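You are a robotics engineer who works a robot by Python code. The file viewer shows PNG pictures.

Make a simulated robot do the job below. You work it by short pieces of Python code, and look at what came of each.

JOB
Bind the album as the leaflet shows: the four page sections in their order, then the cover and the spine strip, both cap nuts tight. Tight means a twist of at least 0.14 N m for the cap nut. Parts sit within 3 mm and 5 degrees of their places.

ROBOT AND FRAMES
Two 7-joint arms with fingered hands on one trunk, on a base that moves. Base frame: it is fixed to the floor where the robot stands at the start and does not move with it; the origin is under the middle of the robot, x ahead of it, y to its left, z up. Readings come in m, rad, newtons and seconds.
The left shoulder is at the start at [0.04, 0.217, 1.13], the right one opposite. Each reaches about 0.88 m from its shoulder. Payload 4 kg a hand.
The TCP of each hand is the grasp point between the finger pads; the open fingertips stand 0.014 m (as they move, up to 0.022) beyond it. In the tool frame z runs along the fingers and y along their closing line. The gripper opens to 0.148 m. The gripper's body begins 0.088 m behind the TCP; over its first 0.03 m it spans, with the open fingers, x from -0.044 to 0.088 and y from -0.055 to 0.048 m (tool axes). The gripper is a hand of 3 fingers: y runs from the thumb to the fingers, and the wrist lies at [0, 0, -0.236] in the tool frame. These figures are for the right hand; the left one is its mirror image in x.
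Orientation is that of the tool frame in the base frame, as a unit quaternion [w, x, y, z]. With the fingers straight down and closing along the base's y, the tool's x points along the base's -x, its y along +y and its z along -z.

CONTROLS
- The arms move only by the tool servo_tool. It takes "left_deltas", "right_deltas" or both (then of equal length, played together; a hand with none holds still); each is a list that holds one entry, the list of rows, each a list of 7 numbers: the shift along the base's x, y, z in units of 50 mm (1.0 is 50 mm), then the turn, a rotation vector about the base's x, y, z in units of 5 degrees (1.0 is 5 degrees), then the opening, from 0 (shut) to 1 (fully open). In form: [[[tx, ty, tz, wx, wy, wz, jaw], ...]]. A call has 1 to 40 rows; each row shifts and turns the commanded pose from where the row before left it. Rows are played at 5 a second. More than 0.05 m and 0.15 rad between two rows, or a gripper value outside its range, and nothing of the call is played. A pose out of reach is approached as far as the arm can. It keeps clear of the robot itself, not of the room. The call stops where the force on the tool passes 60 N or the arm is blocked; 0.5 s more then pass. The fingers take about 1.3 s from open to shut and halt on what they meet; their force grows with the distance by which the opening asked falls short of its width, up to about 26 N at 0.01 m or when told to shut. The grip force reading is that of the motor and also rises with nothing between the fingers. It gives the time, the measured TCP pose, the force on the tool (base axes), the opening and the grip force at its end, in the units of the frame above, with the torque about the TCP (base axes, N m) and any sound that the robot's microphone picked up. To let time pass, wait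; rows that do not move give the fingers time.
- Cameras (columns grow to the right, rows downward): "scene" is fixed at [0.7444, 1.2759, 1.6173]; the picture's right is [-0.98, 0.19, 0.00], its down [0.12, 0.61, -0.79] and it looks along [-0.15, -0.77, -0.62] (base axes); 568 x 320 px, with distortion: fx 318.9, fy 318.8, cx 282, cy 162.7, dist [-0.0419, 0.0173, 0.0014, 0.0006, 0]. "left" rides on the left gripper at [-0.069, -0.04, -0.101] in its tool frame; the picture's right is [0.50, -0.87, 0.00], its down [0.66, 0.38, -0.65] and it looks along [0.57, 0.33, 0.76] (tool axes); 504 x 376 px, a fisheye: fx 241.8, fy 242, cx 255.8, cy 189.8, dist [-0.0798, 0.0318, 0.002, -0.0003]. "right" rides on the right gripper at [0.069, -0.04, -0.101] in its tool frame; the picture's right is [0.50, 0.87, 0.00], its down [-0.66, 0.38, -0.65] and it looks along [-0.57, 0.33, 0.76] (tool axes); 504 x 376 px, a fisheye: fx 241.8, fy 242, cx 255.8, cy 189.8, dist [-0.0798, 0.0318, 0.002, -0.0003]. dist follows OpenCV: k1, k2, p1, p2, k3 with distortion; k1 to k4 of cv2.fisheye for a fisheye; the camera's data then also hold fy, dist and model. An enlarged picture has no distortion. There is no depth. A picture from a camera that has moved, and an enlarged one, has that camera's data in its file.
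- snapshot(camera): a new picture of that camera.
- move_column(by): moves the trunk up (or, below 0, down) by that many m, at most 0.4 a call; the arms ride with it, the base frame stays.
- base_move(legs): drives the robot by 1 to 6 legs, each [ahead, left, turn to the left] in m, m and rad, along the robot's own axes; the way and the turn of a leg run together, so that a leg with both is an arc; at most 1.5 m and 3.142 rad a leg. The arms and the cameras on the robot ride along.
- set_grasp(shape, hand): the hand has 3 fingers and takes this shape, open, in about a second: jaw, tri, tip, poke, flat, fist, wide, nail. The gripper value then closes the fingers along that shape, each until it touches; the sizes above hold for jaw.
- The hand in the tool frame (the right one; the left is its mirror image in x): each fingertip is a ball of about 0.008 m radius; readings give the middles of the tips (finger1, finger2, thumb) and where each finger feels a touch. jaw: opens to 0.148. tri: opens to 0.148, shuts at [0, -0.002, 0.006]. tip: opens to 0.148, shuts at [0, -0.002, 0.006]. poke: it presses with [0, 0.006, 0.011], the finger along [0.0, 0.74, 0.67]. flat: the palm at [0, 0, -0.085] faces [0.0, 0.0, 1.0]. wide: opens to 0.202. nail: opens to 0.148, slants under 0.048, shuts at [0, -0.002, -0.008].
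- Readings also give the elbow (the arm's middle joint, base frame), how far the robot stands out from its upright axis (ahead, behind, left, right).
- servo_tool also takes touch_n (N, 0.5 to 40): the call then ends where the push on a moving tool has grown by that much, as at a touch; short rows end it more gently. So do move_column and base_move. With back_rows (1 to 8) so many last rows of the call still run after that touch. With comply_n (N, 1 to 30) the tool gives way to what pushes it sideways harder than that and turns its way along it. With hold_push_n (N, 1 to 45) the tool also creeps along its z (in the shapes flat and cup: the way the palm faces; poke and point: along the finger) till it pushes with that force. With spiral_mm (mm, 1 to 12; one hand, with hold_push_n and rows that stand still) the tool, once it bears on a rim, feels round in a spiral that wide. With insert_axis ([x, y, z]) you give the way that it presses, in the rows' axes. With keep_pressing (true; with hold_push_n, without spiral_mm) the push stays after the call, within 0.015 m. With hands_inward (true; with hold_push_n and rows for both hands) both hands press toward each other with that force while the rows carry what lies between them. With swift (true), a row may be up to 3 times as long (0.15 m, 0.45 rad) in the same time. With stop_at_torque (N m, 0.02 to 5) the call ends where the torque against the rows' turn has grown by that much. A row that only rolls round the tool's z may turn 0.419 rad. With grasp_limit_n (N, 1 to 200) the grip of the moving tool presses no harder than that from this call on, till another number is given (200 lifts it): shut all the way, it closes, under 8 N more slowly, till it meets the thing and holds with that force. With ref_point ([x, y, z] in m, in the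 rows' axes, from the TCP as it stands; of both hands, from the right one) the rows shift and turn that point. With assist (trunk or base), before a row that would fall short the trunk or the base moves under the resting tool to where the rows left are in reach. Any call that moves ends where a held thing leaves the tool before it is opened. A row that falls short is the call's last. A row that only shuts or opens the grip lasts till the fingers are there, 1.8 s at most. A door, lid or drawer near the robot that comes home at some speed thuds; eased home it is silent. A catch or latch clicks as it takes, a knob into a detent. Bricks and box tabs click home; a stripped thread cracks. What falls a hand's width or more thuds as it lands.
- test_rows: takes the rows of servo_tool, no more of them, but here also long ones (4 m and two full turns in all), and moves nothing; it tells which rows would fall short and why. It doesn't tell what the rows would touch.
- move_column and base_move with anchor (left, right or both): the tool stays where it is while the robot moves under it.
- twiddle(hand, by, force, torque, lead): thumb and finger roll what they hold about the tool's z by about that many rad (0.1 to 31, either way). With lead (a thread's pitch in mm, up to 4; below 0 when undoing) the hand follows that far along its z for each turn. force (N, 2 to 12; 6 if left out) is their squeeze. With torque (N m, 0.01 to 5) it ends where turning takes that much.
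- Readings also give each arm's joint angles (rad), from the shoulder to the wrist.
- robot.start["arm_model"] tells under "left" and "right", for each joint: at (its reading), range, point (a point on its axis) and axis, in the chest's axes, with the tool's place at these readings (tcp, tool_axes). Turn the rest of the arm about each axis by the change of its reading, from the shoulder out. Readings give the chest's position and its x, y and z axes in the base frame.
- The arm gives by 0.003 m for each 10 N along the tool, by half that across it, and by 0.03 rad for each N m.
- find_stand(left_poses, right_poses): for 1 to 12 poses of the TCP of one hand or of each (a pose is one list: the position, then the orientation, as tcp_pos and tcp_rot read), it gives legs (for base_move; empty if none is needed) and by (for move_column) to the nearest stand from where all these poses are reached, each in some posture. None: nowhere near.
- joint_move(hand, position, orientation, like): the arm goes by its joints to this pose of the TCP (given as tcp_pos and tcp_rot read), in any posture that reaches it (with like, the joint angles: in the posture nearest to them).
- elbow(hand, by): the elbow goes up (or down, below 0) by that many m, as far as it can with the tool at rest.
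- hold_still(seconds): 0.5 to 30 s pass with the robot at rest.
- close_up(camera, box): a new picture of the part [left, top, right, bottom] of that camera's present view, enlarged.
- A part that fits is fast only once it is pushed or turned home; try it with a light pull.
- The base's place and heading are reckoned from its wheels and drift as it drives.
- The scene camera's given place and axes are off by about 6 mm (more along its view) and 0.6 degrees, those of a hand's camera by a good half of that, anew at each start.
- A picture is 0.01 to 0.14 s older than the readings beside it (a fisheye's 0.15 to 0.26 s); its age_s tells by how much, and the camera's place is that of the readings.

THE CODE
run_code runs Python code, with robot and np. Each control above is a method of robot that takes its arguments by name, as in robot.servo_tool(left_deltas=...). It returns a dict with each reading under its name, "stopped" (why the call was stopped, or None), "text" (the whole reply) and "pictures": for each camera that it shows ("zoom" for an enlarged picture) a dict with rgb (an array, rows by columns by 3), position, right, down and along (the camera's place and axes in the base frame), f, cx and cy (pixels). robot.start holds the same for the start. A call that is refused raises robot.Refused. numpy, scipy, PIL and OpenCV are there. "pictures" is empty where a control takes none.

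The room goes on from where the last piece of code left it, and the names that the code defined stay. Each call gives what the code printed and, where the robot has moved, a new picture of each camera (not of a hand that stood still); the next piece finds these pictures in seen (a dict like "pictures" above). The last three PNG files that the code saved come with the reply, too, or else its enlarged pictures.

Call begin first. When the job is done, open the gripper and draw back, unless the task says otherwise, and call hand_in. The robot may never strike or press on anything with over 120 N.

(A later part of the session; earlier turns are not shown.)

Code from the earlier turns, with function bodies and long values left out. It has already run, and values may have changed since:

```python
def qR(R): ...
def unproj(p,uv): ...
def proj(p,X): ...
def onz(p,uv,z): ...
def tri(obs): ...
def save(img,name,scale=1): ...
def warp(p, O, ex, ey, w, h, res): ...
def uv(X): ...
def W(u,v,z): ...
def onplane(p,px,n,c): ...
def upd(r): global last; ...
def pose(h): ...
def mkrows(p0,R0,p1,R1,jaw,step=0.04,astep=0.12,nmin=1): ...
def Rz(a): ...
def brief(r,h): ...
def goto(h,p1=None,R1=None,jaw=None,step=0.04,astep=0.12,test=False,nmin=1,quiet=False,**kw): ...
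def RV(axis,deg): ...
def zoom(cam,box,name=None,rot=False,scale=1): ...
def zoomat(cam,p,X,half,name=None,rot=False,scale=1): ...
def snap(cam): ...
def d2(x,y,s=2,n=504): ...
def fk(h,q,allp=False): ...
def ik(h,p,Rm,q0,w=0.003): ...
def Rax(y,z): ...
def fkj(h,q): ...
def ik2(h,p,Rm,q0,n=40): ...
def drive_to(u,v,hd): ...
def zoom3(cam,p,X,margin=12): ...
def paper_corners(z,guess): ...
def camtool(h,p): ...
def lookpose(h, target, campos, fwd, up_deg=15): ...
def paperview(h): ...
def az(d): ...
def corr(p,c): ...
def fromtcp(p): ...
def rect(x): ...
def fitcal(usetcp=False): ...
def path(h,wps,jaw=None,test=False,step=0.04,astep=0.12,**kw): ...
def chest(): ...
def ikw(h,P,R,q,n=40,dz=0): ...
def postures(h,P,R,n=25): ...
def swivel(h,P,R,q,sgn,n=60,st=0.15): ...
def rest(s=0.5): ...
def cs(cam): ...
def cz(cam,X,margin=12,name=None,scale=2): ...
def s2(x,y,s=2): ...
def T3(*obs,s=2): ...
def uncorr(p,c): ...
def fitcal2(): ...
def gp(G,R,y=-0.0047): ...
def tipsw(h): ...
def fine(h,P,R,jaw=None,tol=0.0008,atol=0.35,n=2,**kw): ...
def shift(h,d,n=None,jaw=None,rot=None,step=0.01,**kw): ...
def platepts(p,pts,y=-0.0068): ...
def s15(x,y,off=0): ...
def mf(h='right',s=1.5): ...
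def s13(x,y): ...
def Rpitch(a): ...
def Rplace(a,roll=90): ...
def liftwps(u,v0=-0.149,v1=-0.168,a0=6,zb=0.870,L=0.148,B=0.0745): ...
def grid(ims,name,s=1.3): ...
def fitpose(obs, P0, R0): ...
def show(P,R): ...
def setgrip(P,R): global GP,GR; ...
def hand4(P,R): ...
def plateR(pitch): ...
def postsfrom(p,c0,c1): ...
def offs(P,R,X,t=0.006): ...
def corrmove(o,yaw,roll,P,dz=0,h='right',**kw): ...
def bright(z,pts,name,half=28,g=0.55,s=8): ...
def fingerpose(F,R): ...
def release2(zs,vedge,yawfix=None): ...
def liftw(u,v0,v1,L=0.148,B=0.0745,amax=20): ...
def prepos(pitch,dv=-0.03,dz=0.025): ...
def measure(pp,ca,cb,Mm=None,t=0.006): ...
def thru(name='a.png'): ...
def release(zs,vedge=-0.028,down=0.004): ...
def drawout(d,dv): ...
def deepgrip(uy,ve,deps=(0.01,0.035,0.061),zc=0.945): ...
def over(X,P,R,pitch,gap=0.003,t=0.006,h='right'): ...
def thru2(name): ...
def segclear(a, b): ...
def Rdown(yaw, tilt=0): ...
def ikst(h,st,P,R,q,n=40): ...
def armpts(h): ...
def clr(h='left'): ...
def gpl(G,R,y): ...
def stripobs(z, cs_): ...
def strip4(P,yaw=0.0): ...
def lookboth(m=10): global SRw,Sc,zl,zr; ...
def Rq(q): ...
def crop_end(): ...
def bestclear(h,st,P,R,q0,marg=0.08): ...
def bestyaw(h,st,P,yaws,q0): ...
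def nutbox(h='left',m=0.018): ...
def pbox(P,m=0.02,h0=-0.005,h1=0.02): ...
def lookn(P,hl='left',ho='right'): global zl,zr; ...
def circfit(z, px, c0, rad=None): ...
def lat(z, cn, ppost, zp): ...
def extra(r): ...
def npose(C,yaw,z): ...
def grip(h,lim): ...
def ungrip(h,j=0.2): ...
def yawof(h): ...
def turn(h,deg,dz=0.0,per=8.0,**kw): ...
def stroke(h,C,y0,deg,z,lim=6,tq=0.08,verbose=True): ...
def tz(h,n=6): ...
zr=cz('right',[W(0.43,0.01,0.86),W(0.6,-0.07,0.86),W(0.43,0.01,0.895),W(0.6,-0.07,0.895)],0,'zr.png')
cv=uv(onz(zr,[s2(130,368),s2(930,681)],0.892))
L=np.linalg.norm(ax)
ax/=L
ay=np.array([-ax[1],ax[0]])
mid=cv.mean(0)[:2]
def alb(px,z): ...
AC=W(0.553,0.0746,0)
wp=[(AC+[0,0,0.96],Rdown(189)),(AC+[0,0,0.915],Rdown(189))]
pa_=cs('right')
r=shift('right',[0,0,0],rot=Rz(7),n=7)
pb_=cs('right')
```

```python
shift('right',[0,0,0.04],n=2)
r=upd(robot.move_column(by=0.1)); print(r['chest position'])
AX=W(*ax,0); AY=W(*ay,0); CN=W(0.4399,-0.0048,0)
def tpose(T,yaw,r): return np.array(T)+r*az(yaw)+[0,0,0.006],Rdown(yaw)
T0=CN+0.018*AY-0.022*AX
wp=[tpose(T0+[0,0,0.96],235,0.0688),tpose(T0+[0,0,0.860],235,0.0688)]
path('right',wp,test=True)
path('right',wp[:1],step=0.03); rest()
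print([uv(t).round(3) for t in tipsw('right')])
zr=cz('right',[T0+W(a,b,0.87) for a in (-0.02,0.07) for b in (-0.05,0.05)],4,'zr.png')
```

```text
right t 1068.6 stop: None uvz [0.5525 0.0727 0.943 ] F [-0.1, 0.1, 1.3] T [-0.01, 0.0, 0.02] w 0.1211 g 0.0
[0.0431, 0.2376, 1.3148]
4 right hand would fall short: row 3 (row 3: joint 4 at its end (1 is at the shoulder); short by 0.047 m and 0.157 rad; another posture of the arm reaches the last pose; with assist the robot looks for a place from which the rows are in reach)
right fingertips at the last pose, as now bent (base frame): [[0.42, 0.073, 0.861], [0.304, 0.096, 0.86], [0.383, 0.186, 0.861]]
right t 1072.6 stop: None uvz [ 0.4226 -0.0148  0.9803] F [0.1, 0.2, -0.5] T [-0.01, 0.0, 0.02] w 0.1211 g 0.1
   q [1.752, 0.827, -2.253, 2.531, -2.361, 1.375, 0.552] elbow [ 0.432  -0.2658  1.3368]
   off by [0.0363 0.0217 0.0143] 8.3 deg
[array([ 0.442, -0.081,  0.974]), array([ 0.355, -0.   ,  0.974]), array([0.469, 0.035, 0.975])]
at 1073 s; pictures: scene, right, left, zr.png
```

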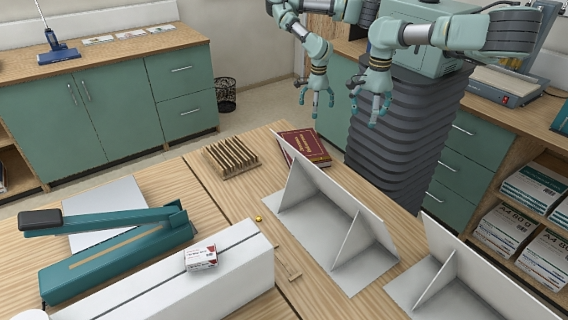

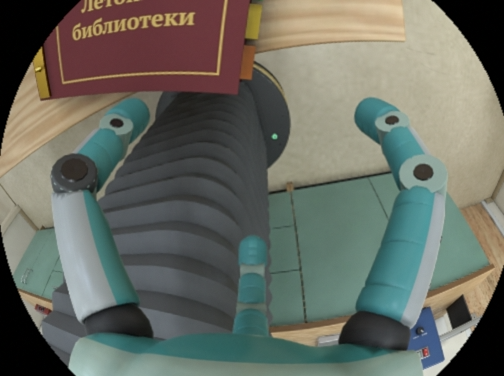

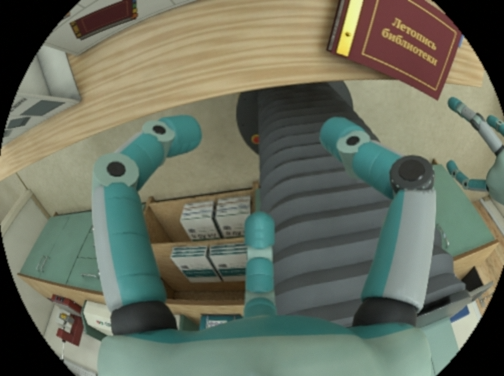

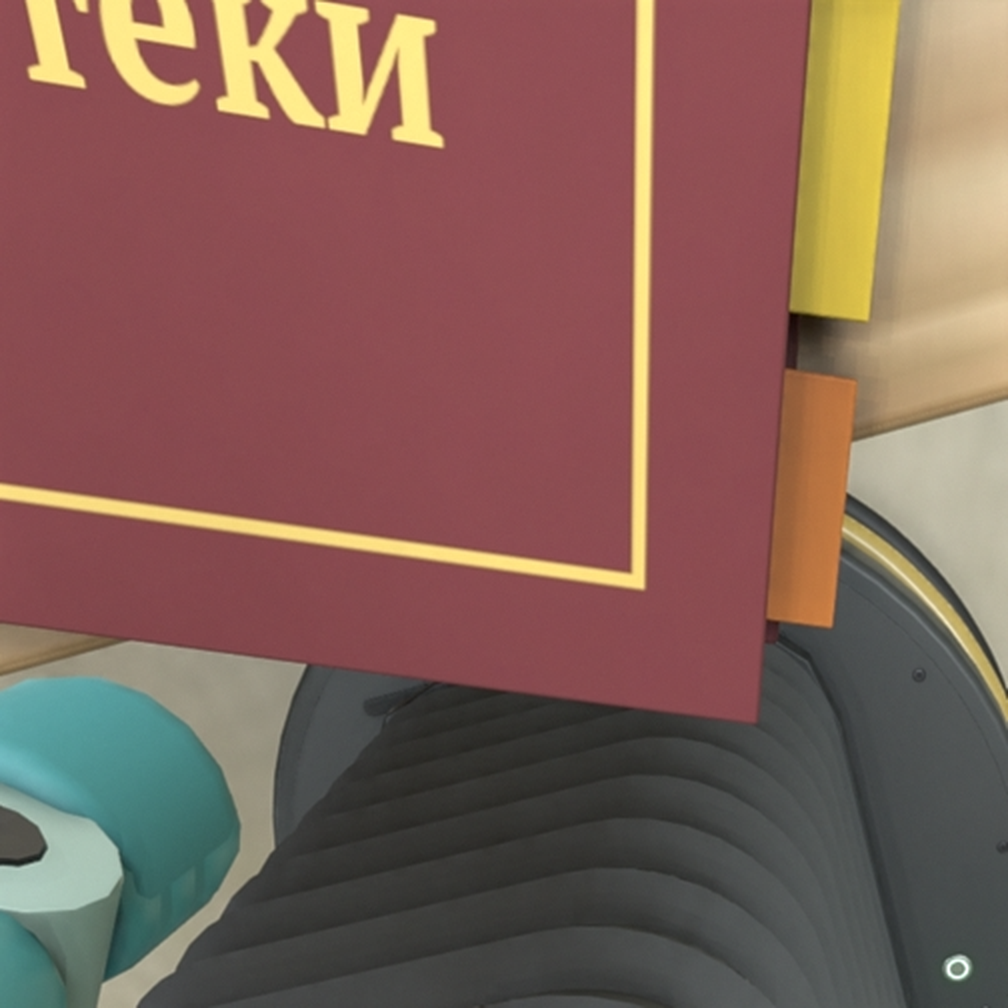

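```python
r=upd(robot.base_move(legs=[[-0.08,0.0,0.0]])); print(r['stopped'],uv(np.array(r['chest position'])))
path('right',wp,test=True)
path('right',wp[:1],step=0.03); rest()
print([uv(t).round(3) for t in tipsw('right')])
zr=cz('right',[T0+W(a,b,0.87) for a in (-0.02,0.07) for b in (-0.05,0.05)],4,'zr.png')
print(proj(zr,CN+[0,0,0.892])*2+0.5)
```

```text
None [0.0572 0.1999 1.3088]
2 every row is in reach
right fingertips at the last pose, as now bent (base frame): [[0.418, 0.073, 0.861], [0.302, 0.096, 0.861], [0.381, 0.186, 0.861]]
right t 1076.2 stop: None uvz [ 0.3839 -0.038   0.968 ] F [-0.3, -0.3, -0.1] T [-0.01, -0.02, 0.0] w 0.1211 g 0.1
   q [1.674, 0.899, -2.196, 2.363, -2.327, 1.361, 0.188] elbow [ 0.3376 -0.2848  1.33  ]
   off by [-0.0024 -0.0015  0.002 ] 0.2 deg
[array([ 0.413, -0.1  ,  0.962]), array([ 0.315, -0.033,  0.961]), array([0.423, 0.018, 0.962])]
[[764.8748 701.4367]]
at 1077 s; pictures: scene, right, left, zr.png
```

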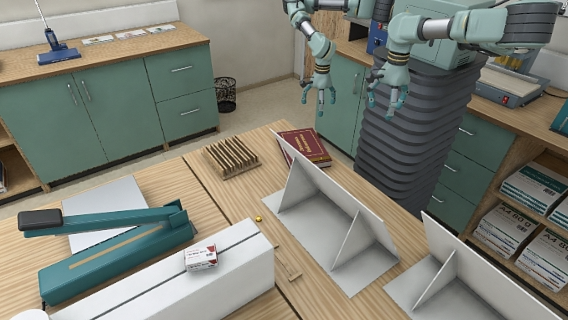

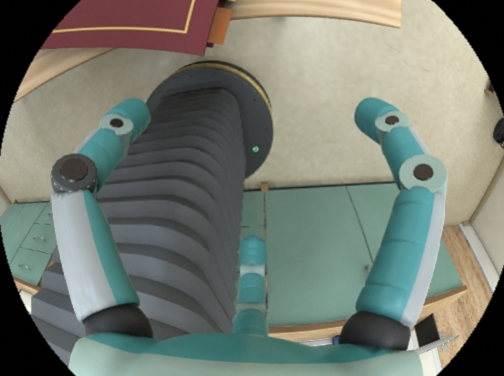

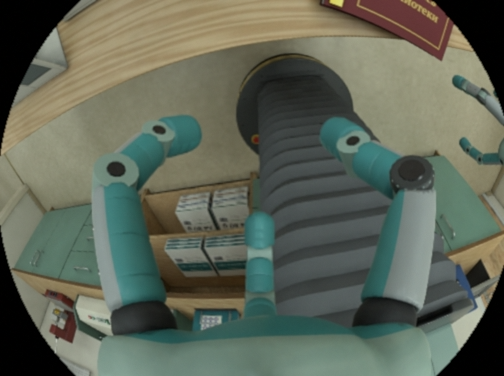

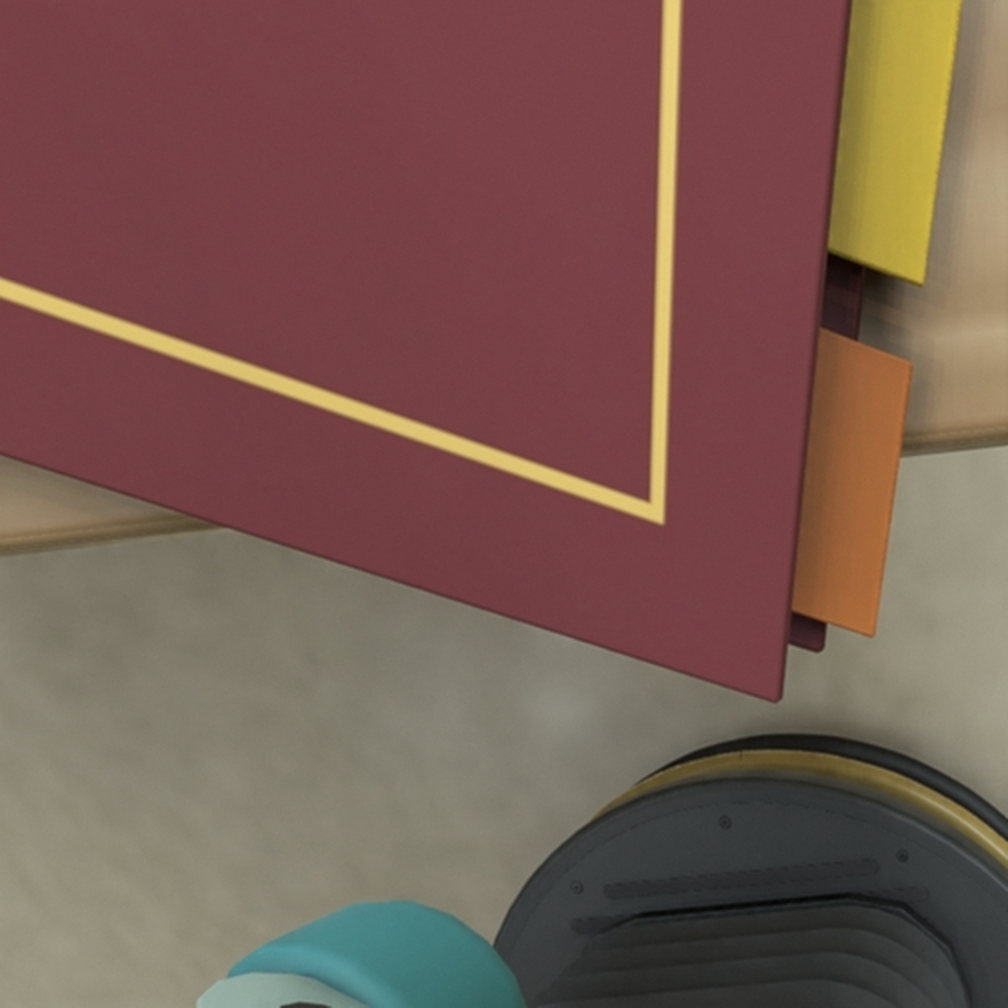

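```python
print('cover',uv(onz(zr,[s2(777,701)],0.892)[0]),'back',uv(onz(zr,[s2(820,652)],0.8645)[0]),'table edge',uv(onz(zr,[s2(100,537),s2(960,445)],0.8614)))
goto('right',*tpose(T0+[0,0,0.862],235,0.0688),step=0.02)
r=shift('right',0.019*AX,n=12); print(r.get('right_touch'),mf('right'))
zr=cz('right',[T0+W(a,b,0.875) for a in (0.0,0.06) for b in (-0.05,0.03)],4,'zr.png')
```

```text
cover [ 0.4398 -0.0065  0.892 ] back [ 0.4425 -0.0087  0.8645] table edge [[ 0.4656  0.0997  0.8614]
 [ 0.4653 -0.0342  0.8614]]
right t 1078.6 stop: None uvz [ 0.3867 -0.0346  0.8667] F [0.9, 0.1, -0.7] T [-0.02, -0.02, 0.01] w 0.1211 g 0.0
right t 1081.4 stop: None uvz [ 0.403  -0.042   0.8667] F [-1.8, -0.4, 0.0] T [-0.04, -0.03, 0.14] w 0.121 g 0.0
    right_touch: [-, -, [0.0084, -0.0723, -0.0224]]
[None, None, [0.0084, -0.0723, -0.0224]] [-2.2637  0.7354 -0.38  ]
at 1083 s; pictures: scene, right, zr.png
```

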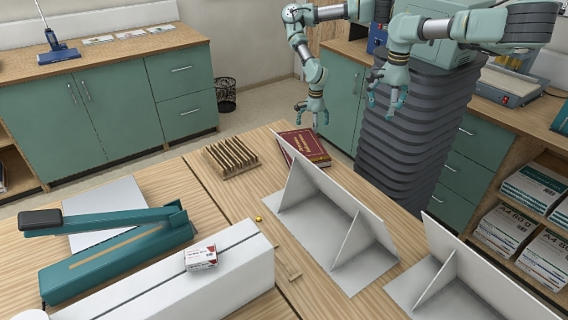

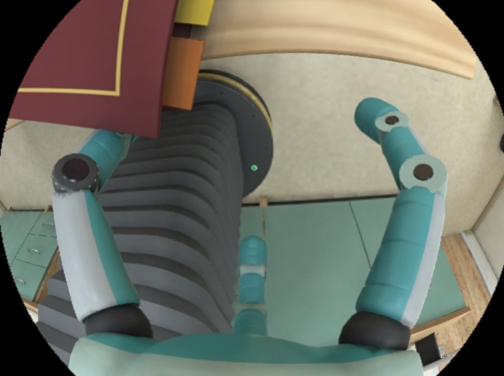

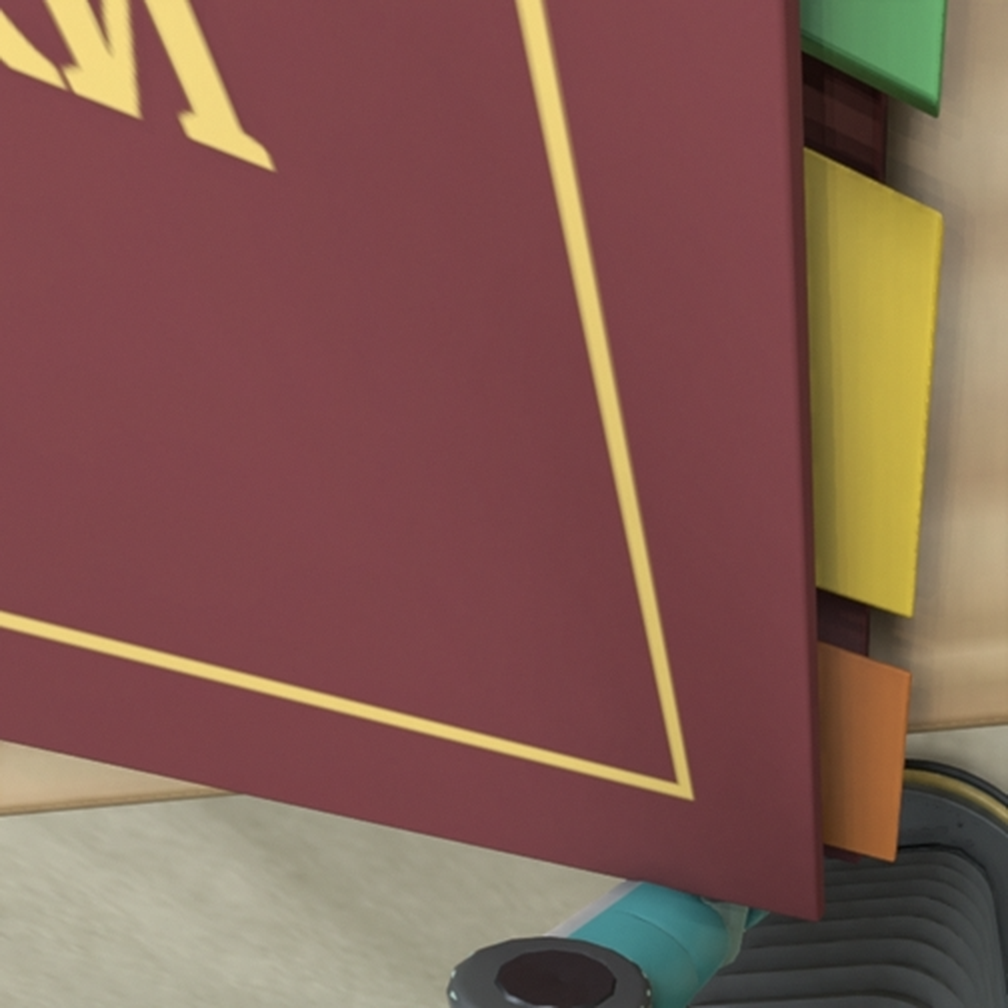

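```python
def corners(z,pc,pb):
    c=onz(z,[s2(*pc)],0.892)[0]; b=onz(z,[s2(*pb)],0.8645)[0]; print('cover',uv(c),'back',uv(b),'cover-back along ax',round(float((c-b)@AX)*1000,1),'ay',round(float((c-b)@AY)*1000,1)); return c,b
corners(zr,(814,918),(855,862))
print('orange',uv(onz(zr,[s2(893,861)],0.8706)[0]), 'was',uv(W(0,0,0)))
print('edge yaw',np.degrees(np.arctan2(*uv(np.diff(onz(zr,[s2(814,918),s2(5,741)],0.892),axis=0)[0])[[1,0]]))-90)
```

```text
cover [ 0.4482 -0.0105  0.892 ] back [ 0.4466 -0.0089  0.8645] cover-back along ax 2.0 ay -1.0
orange [ 0.4485 -0.0189  0.8706] was [0. 0. 0.]
edge yaw -18.936154566352243
at 1083 s; pictures: none, as the robot has not moved
```

```python
r=shift('right',0.010*az(-15),n=8); print(r.get('right_touch'),mf('right'),uv(tipsw('right')[2]))
shift('right',-0.003*az(-15),n=2)
T1=tipsw('right')[2].copy(); T1[2]=0.8735
QT=RV(az(75),-4)*Rdown(250); print(uv(QT.apply([0,0,1])))
P1=T1-QT.apply([0,-0.0688,0.006])
print([uv(P1+QT.apply(t)).round(3) for t in ([0.0596,0.0344,0.006],[-0.0596,0.0344,0.006])])
shift('right',[0,0,0.013],n=3)
goto('right',P1,QT,step=0.005,astep=0.05)
r=shift('right',0.018*az(-10),n=14); print(r.get('right_touch'),mf('right'),[uv(t).round(3) for t in tipsw('right')])
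shift('right',-0.006*az(-10),n=2); shift('right',[0,0,0.09],n=4); rest()
zr=cz('right',[W(0.47+a,-0.035+b,0.875) for a in (-0.02,0.06) for b in (-0.03,0.06)],4,'zr.png')
```

```text
right t 1084.9 stop: None uvz [ 0.4131 -0.0434  0.8666] F [-4.1, -2.7, 0.0] T [0.02, -0.03, 0.19] w 0.1222 g 0.1
    right_touch: [-, -, [0.008, -0.0739, -0.0231]]
[None, None, [0.008, -0.0739, -0.0231]] [-3.1705 -0.4093 -0.01  ] [0.4518 0.013  0.8608]
right t 1087.6 stop: None uvz [ 0.4104 -0.0422  0.8667] F [-0.3, 0.1, -0.2] T [-0.05, 0.0, -0.01] w 0.1225 g 0.0
[ 0.0674 -0.0181 -0.9976]
[array([ 0.47 , -0.103,  0.877]), array([ 0.359, -0.062,  0.869])]
right t 1088.7 stop: None uvz [ 0.4107 -0.043   0.8795] F [-0.8, 0.4, 0.5] T [0.01, -0.01, -0.01] w 0.1223 g 0.0
right t 1090.4 stop: None uvz [ 0.4252 -0.0517  0.8791] F [-0.7, 0.2, 0.2] T [-0.01, -0.03, 0.03] w 0.1223 g 0.1
right t 1093.7 stop: None uvz [ 0.4427 -0.0536  0.8802] F [-3.5, -1.6, 0.4] T [0.14, 0.01, 0.2] w 0.1221 g 0.0
    right_touch: [-, -, [0.006, -0.0693, 0.0027]]
[None, None, [0.006, -0.0693, 0.0027]] [-3.4742 -0.6596  0.74  ] [array([ 0.488, -0.106,  0.878]), array([ 0.376, -0.067,  0.869]), array([0.466, 0.011, 0.874])]
right t 1096.2 stop: None uvz [ 0.4398 -0.0521  0.8796] F [-0.4, 0.2, -0.5] T [-0.01, -0.02, 0.0] w 0.1224 g 0.0
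right t 1097.7 stop: None uvz [ 0.4392 -0.0523  0.9702] F [1.1, 0.3, -0.1] T [-0.02, -0.01, 0.02] w 0.1222 g 0.0
at 1098 s; pictures: scene, right, zr.png
```

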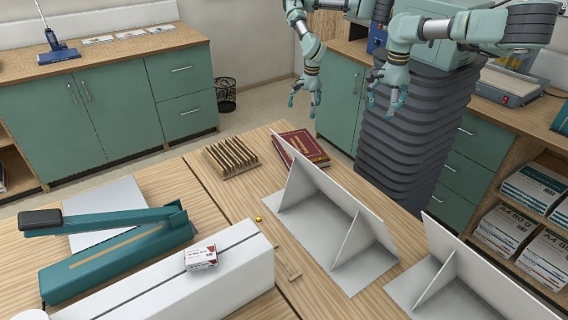

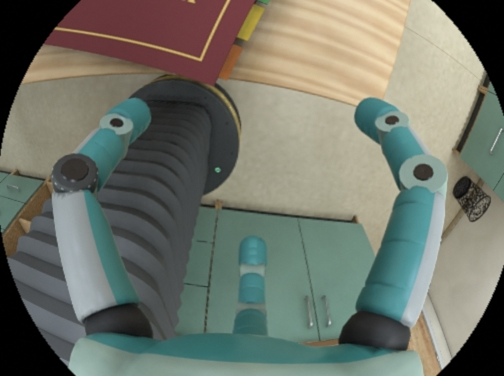

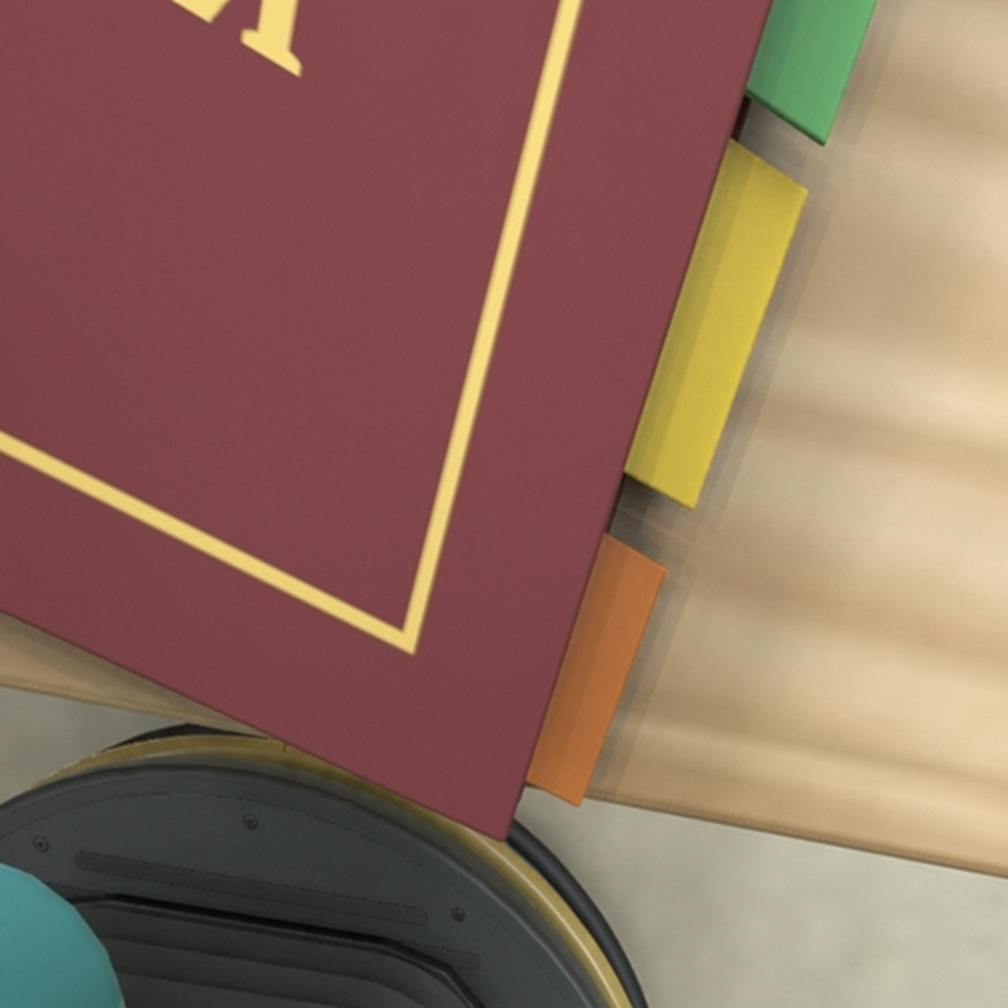

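```python
goto('right',W(0.54,-0.075,0.975),Rdown(150),jaw=0.95); rest()
zr=cz('right',[W(0.455,-0.015,0.86),W(0.62,-0.07,0.86),W(0.455,-0.015,0.895),W(0.62,-0.07,0.895)],0,'zr.png')
```

```text
right t 1101.7 stop: None uvz [ 0.5395 -0.0749  0.9737] F [0.1, 0.1, 0.2] T [-0.02, 0.02, 0.03] w 0.1405 g 0.1
at 1102 s; pictures: scene, right, zr.png
```

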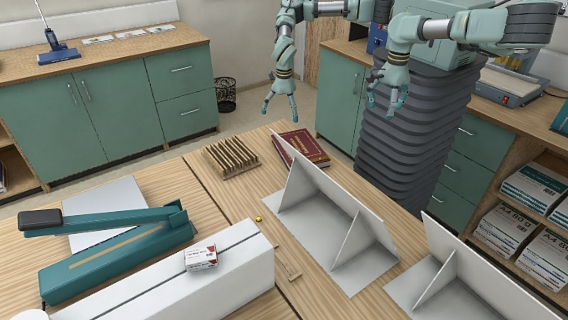

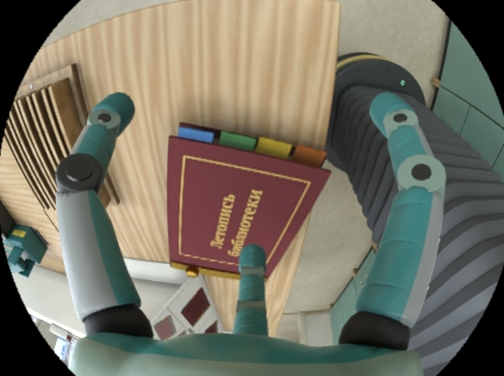

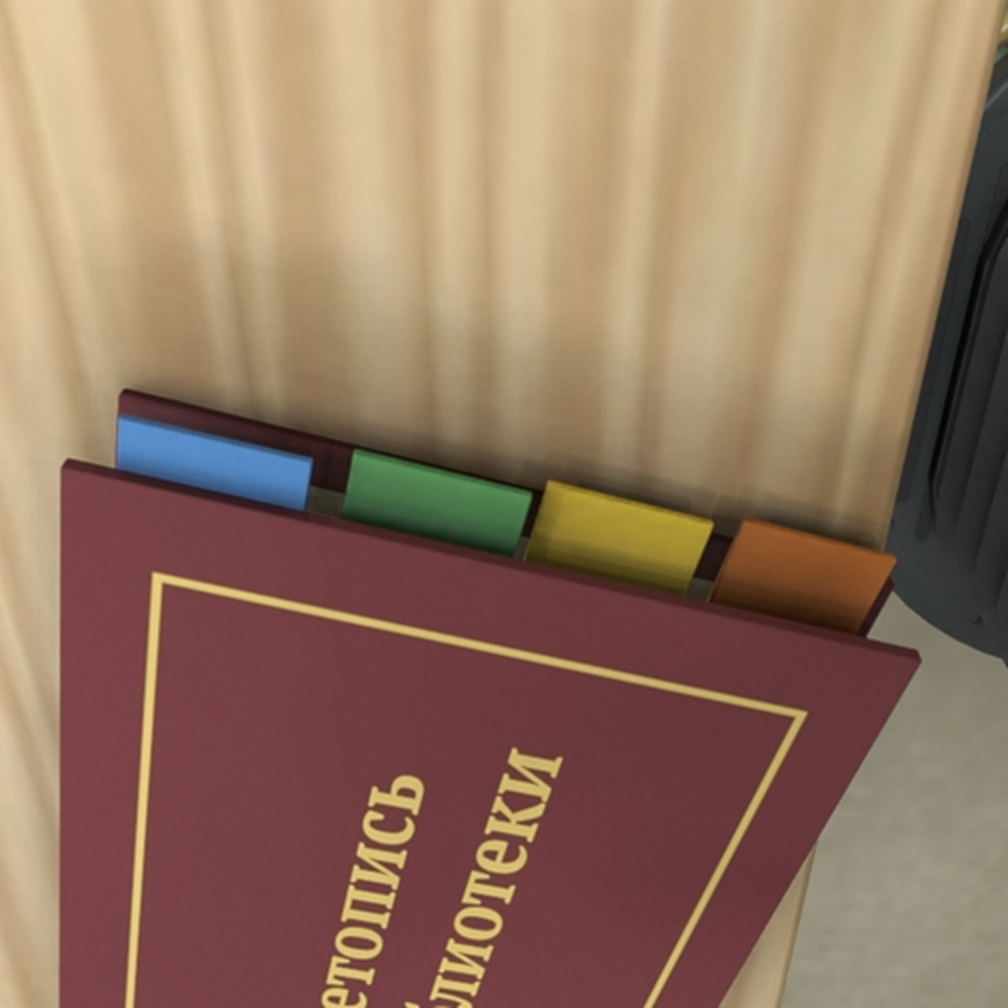

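```python
def layers(z,cover,back,blue,green,yellow,orange):
    global AX,AY
    cv=onz(z,[s2(*p) for p in cover],0.892); bk=onz(z,[s2(*p) for p in back],0.8645)
    AX=cv[0]-cv[1]; L=np.linalg.norm(AX); AX=AX/L; AY=np.cross([0,0,1],AX); m=bk.mean(0)
    print('cover',uv(cv).round(4).tolist(),'len',round(L,4),'yaw',round(float(np.degrees(np.arctan2(*uv(AX)[[1,0]]))),2),'back len',round(float(np.linalg.norm(bk[0]-bk[1])),4),'yaw',round(float(np.degrees(np.arctan2(*uv(bk[0]-bk[1])[[1,0]]))),2))
    print('cover off',round(float((cv.mean(0)-m)@AX)*1000,1),round(float((cv.mean(0)-m)@AY)*1000,1))
    for nm,px,zz,nom in (('blue',blue,0.8875,55.5),('green',green,0.8815,18.5),('yellow',yellow,0.8755,-18.5),('orange',orange,0.8695,-55.5)):
        X=onz(z,[s2(*p) for p in px],zz); print(nm,'off',round(float((X.mean(0)-m)@AX)*1000-nom,1),round(float((X.mean(0)-m)@AY)*1000,1),'w',round(float(np.linalg.norm(X[0]-X[1]))*1000,1))
    return cv,bk
cv,bk=layers(zr,[(61,468),(920,661)],[(119,396),(893,586)],[(118,421),(312,463)],[(352,454),(532,495)],[(547,484),(714,523)],[(745,522),(896,559)])
```

```text
cover [[0.6165, -0.0584, 0.892], [0.4671, -0.0199, 0.892]] len 0.1543 yaw -14.42 back len 0.1539 yaw -15.01
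cover off 2.1 -0.3
blue off 0.2 -8.9 w 31.7
green off -0.7 -9.5 w 32.0
yellow off 1.4 -9.3 w 32.0
orange off -0.9 -7.9 w 31.5
at 1102 s; pictures: none, as the robot has not moved
```

```python
Cp=cv[0]+0.205*AY; Cp[2]=0.8905
F0=Cp+0.02*AX
Ph=F0-0.04*az(165)+[0,0,0.006]; print(uv(Cp),uv(Ph))
wp=[(W(0.62,0.03,0.98),Rdown(125)),(Ph+[0,0,0.06],Rdown(105)),(Ph,Rdown(105))]
path('right',wp+[(Ph+0.05*az(172),Rdown(105))],jaw=0.44,test=True)
path('right',wp[:2],jaw=0.44,step=0.03); clr('right'); print([uv(t).round(3) for t in tipsw('right')])
```

```text
[0.6675 0.1402 0.8905] [0.7255 0.1248 0.8965]
6 right hand would fall short: row 4, 5 (row 4: the arm is stretched; short by 0.017 m and 0.035 rad; another posture of the arm reaches the last pose; with assist the robot looks for a place from which the rows are in reach)
right fingertips at the last pose, as now bent (base frame): [[0.492, 0.377, 0.89], [0.598, 0.462, 0.89], [0.618, 0.327, 0.89]]
right t 1105.1 stop: None uvz [0.7177 0.1167 0.9576] F [-0.3, -0.2, 0.0] T [-0.02, -0.02, 0.0] w 0.0653 g 0.1
   q [1.386, -0.129, -1.66, 0.159, -2.03, 1.641, 1.077] elbow [0.4433 0.0619 1.2508]
   off by [-0.0078 -0.0081  0.0011] 2.4 deg
elbow [0.445 0.063 1.247] wrist [0.716 0.116 1.194] clear fore 0.138 hand 0.093 upper 0.389
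[array([0.678, 0.126, 0.951]), array([0.745, 0.146, 0.951]), array([0.73 , 0.078, 0.952])]
at 1105 s; pictures: scene, right
```

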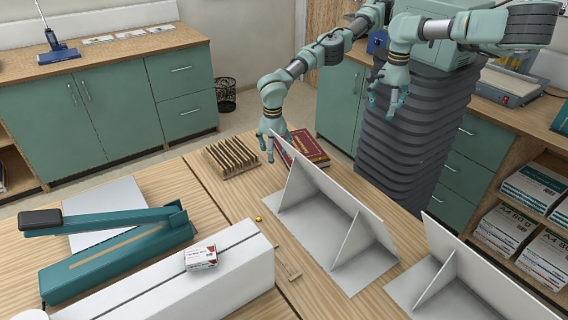

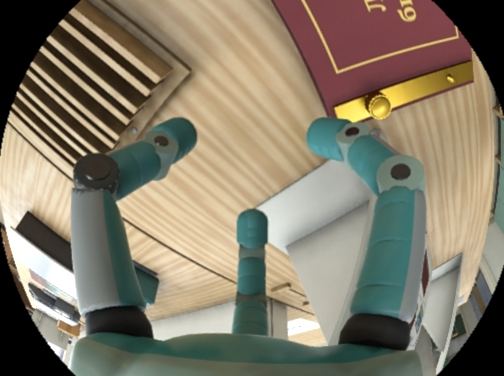

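```python
goto('right',W(0.62,0.08,1.07),Rdown(105))
r=upd(robot.base_move(legs=[[0.06,0.0,0.0]])); print(r['stopped'])
r=upd(robot.move_column(by=-0.09)); print(uv(np.array(r['chest position'])),uv(pose('left')[0]),uv(pose('right')[0]))
path('right',wp[1:]+[(Ph+0.05*az(172),Rdown(105))],jaw=0.44,test=True)
path('right',wp[1:2],step=0.03); rest()
zr=cz('right',[Cp+W(a,b,0) for a in (-0.05,0.03) for b in (-0.04,0.04)],4,'zr.png'); print(proj(zr,cv[0]+0.229*AY)*2+0.5)
```

```text
right t 1107.3 stop: None uvz [0.6161 0.0782 1.072 ] F [0.6, -0.1, 0.9] T [-0.01, -0.04, 0.04] w 0.0653 g 0.0
   off by [-0.0039 -0.0018  0.002 ] 0.2 deg
None
[0.1145 0.2013 1.2267] [0.4804 0.3189 1.0402] [0.6745 0.0768 0.9835]
3 every row is in reach
right fingertips at the last pose, as now bent (base frame): [[0.529, 0.382, 0.889], [0.584, 0.426, 0.889], [0.595, 0.356, 0.889]]
right t 1113.0 stop: None uvz [0.7272 0.1244 0.9529] F [-0.4, 0.0, -0.4] T [0.0, -0.03, -0.02] w 0.0653 g 0.1
   q [1.599, 0.202, -1.772, 1.038, -1.967, 1.696, 1.625] elbow [ 0.5137 -0.0588  1.2333]
   off by [ 0.0017 -0.0004 -0.0036] 0.2 deg
[[374.5236 859.0999]]
at 1114 s; pictures: scene, right, left, zr.png
```

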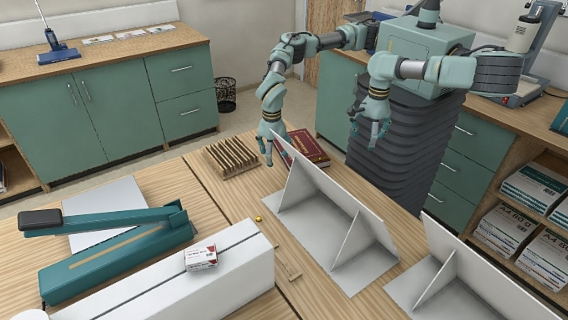

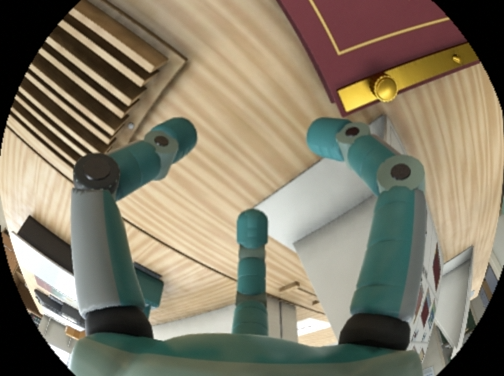

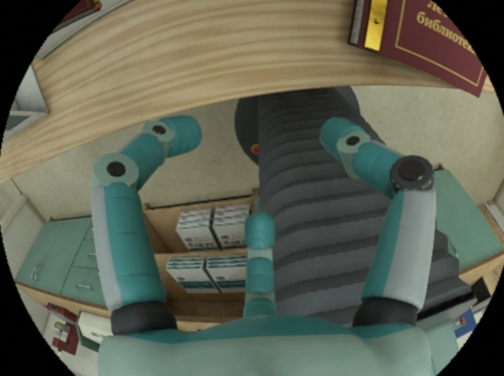

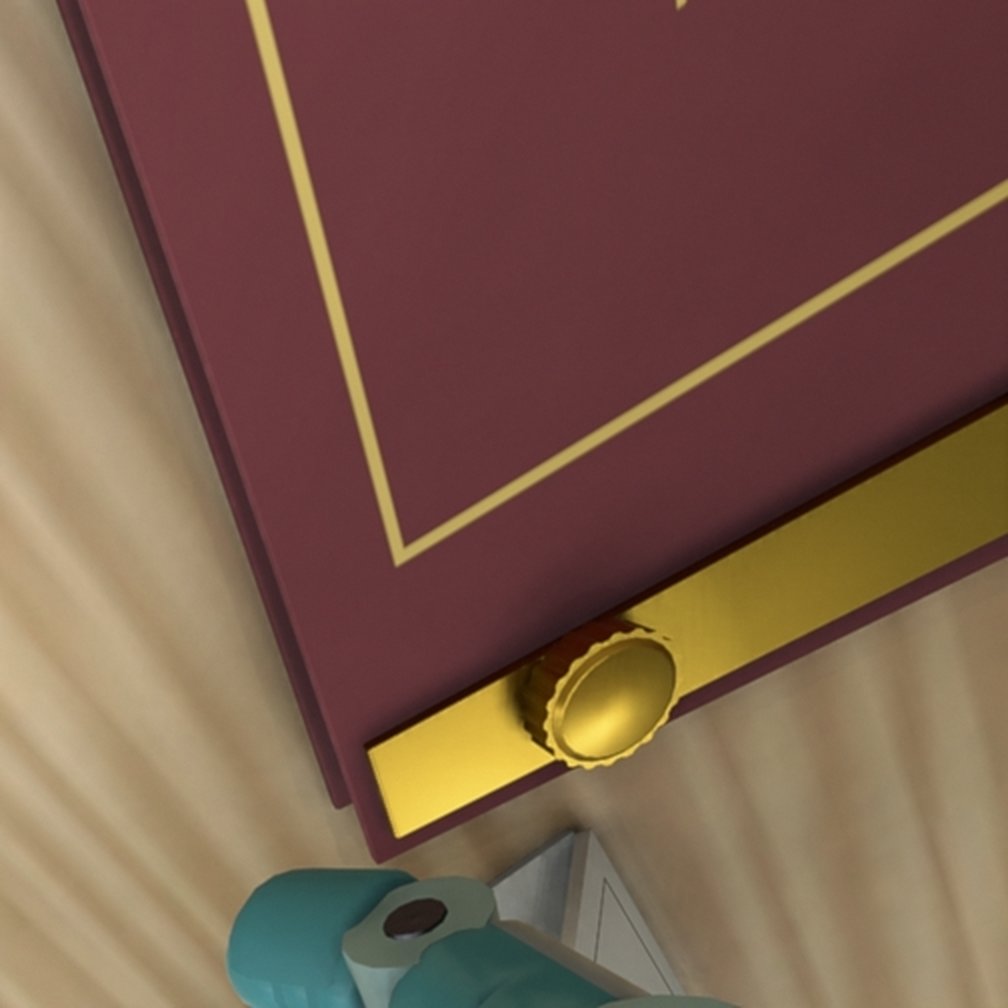

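```python
goto('right',Ph,Rdown(105),step=0.015)
r=shift('right',0.028*az(170),n=14); print(r.get('right_touch'))
r=shift('right',0.020*az(176),n=10); print(r.get('right_touch'))
shift('right',-0.008*az(176),n=2); shift('right',[0,0,0.07],n=3)
goto('right',W(0.555,-0.085,0.975),Rdown(150),jaw=0.95); rest()
zr=cz('right',[W(0.47,-0.05,0.86),W(0.64,-0.06,0.86),W(0.47,-0.05,0.895),W(0.64,-0.06,0.895)],0,'zr.png')
```

```text
right t 1114.9 stop: None uvz [0.7244 0.1258 0.8978] F [-0.3, -0.7, 0.7] T [-0.04, -0.02, -0.02] w 0.0653 g 0.1
right t 1118.2 stop: None uvz [0.6982 0.1294 0.8995] F [3.7, 2.3, 1.7] T [-0.01, 0.02, -0.09] w 0.0644 g 0.1
    right_touch: [[0.0411, 0.0206, 0.0105], -, -]
[[0.0411, 0.0206, 0.0105], None, None]
right t 1120.8 stop: None uvz [0.6772 0.131  0.8989] F [3.1, 2.0, 1.2] T [-0.01, 0.02, -0.09] w 0.0655 g 0.1
    right_touch: [[0.0428, 0.0212, 0.0089], -, -]
[[0.0428, 0.0212, 0.0089], None, None]
right t 1121.9 stop: None uvz [0.6837 0.1309 0.8973] F [0.1, -1.0, 1.0] T [0.01, 0.01, -0.03] w 0.0674 g 0.0
right t 1123.1 stop: None uvz [0.6842 0.13   0.9689] F [0.1, -0.2, 0.4] T [0.04, 0.03, 0.01] w 0.0654 g 0.1
right t 1125.5 stop: None uvz [ 0.5557 -0.0854  0.9744] F [-0.2, 0.1, 0.5] T [-0.01, 0.03, -0.05] w 0.1408 g 0.0
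at 1126 s; pictures: scene, right, zr.png
```

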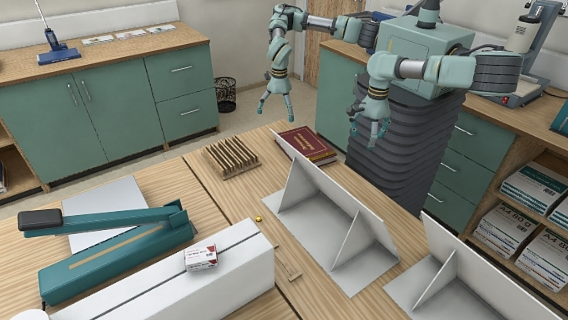

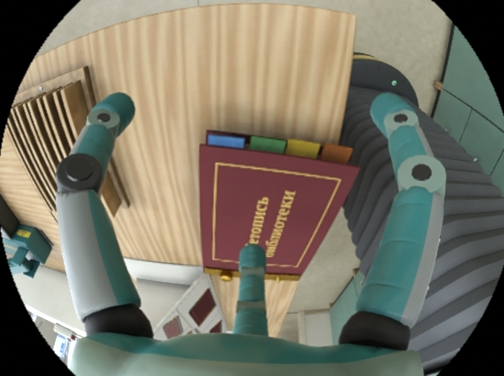

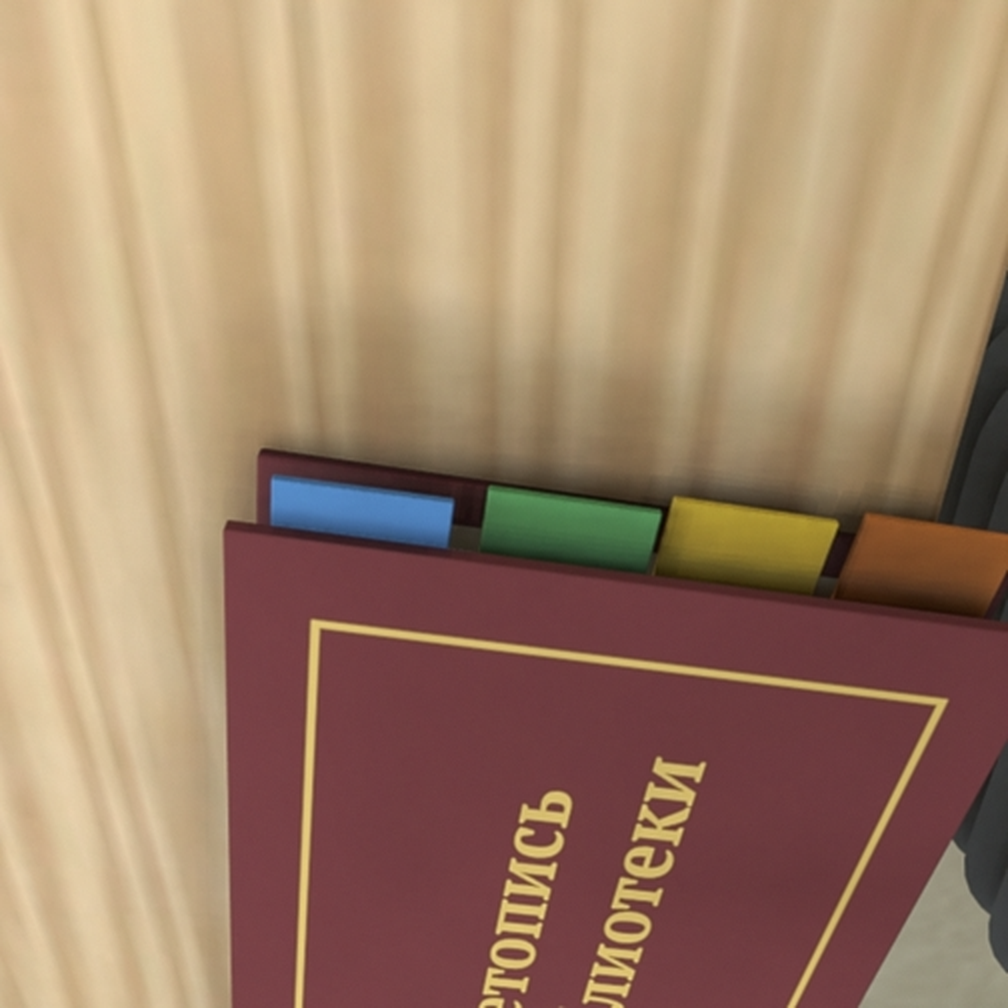

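```python
goto('right',W(0.53,-0.085,0.975),Rdown(150)); rest()
zr=cz('right',[W(0.44,-0.04,0.86),W(0.62,-0.06,0.86),W(0.44,-0.04,0.895),W(0.62,-0.06,0.895)],0,'zr.png')
```

```text
right t 1126.8 stop: None uvz [ 0.5316 -0.0872  0.9748] F [-0.7, 0.3, -0.3] T [-0.03, -0.04, -0.02] w 0.1408 g 0.1
at 1127 s; pictures: scene, right, zr.png
```

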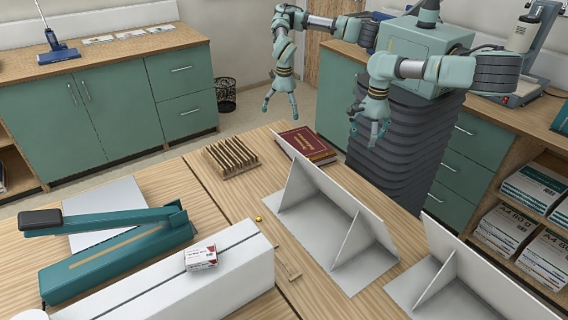

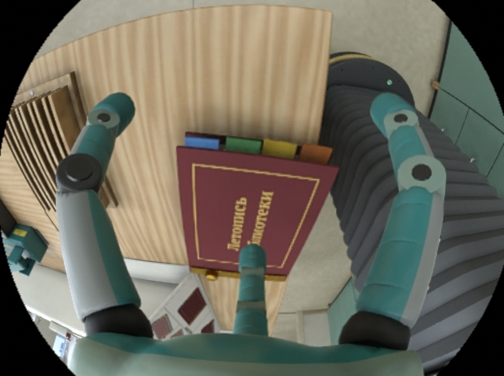

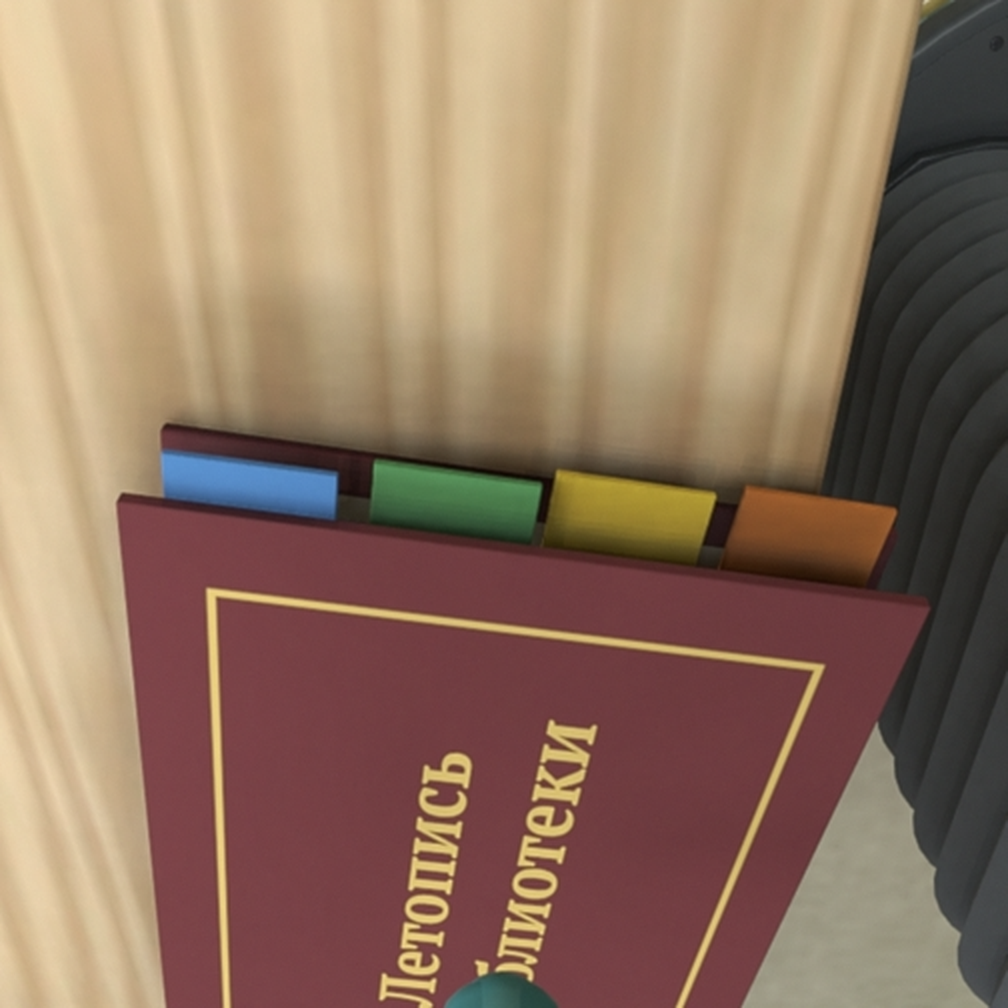

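```python
cv,bk=layers(zr,[(118,502),(930,607)],[(161,431),(895,534)],[(162,455),(338,476)],[(373,464),(542,485)],[(556,474),(717,494)],[(745,488),(897,510)])
print('centre',uv(cv.mean(0)+0.1145*AY),'table edge',uv(onz(zr,[s2(826,480),s2(915,20)],0.8614)))
```

```text
cover [[0.6028, -0.0567, 0.892], [0.4503, -0.0358, 0.892]] len 0.1539 yaw -7.82 back len 0.153 yaw -8.14
cover off 0.7 -0.4
blue off -0.8 -8.9 w 31.6
green off -1.3 -9.3 w 31.9
yellow off 0.8 -9.1 w 31.9
orange off -1.0 -8.1 w 32.0
centre [0.5421 0.0672 0.892 ] table edge [[ 0.4663 -0.0458  0.8614]
 [ 0.468  -0.1287  0.8614]]
at 1127 s; pictures: none, as the robot has not moved
```

```python
QH=RV(W(1,0,0),20)*Rdown(150)
PH=W(0.545,-0.010,0.909)
path('right',[(PH+[0,0,0.06],QH),(PH+[0,0,0.012],QH)],jaw=0.2,step=0.02)
r=shift('right',[0,0,-0.018],n=12,touch_n=7); print(mf('right'))
shift('right',[0,0,-0.002],n=3); print(mf('right'))
CB=W(0.596,0.160,0); PB=CB+[0,0,0.897]
path('left',[(W(0.56,0.2,1.0),Rdown(100)),npose(CB,97,0.93)],jaw=0.25,step=0.03); rest(); lookn(PB)
```

```text
right t 1129.3 stop: None uvz [ 0.5452 -0.0081  0.9203] F [0.0, -0.7, -0.8] T [0.0, 0.0, -0.02] w 0.0336 g 1.0
   q [1.494, 0.991, -1.756, 1.99, -1.857, 1.262, 1.127] elbow [ 0.3757 -0.3037  1.2077]
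right t 1132.1 stop: stopped in row 11 (right hand): the force on the tool changed by as much as was asked; the commanded pose now lies on the row's line, as far along as the tool got uvz [ 0.5457 -0.0095  0.9108] F [-0.6, -0.1, 3.1] T [-0.02, 0.0, 0.01] w 0.03 g 0.0
    right_touch: [[0.0198, 0.0075, 0.0148], -, [0.0052, -0.024, 0.0133]]
[-0.7106  0.6     3.05  ]
right t 1134.5 stop: None uvz [ 0.5447 -0.0089  0.9106] F [1.5, -1.0, 7.7] T [-0.1, -0.07, 0.01] w 0.0316 g 0.0
    right_touch: [[0.0206, 0.0074, 0.0152], -, [0.0055, -0.0258, 0.0145]]
[-0.2015 -1.1     8.05  ]
left t 1138.5 stop: None uvz [0.596  0.1601 0.9273] F [-0.7, 0.6, 0.4] T [-0.02, 0.01, -0.02] w 0.0374 g 0.0
   q [1.693, 0.054, -1.962, 1.492, -1.819, 1.421, -0.478] elbow [0.5114 0.4105 1.2593]
at 1139 s; pictures: scene, right, left, zr.png, zl.png
```

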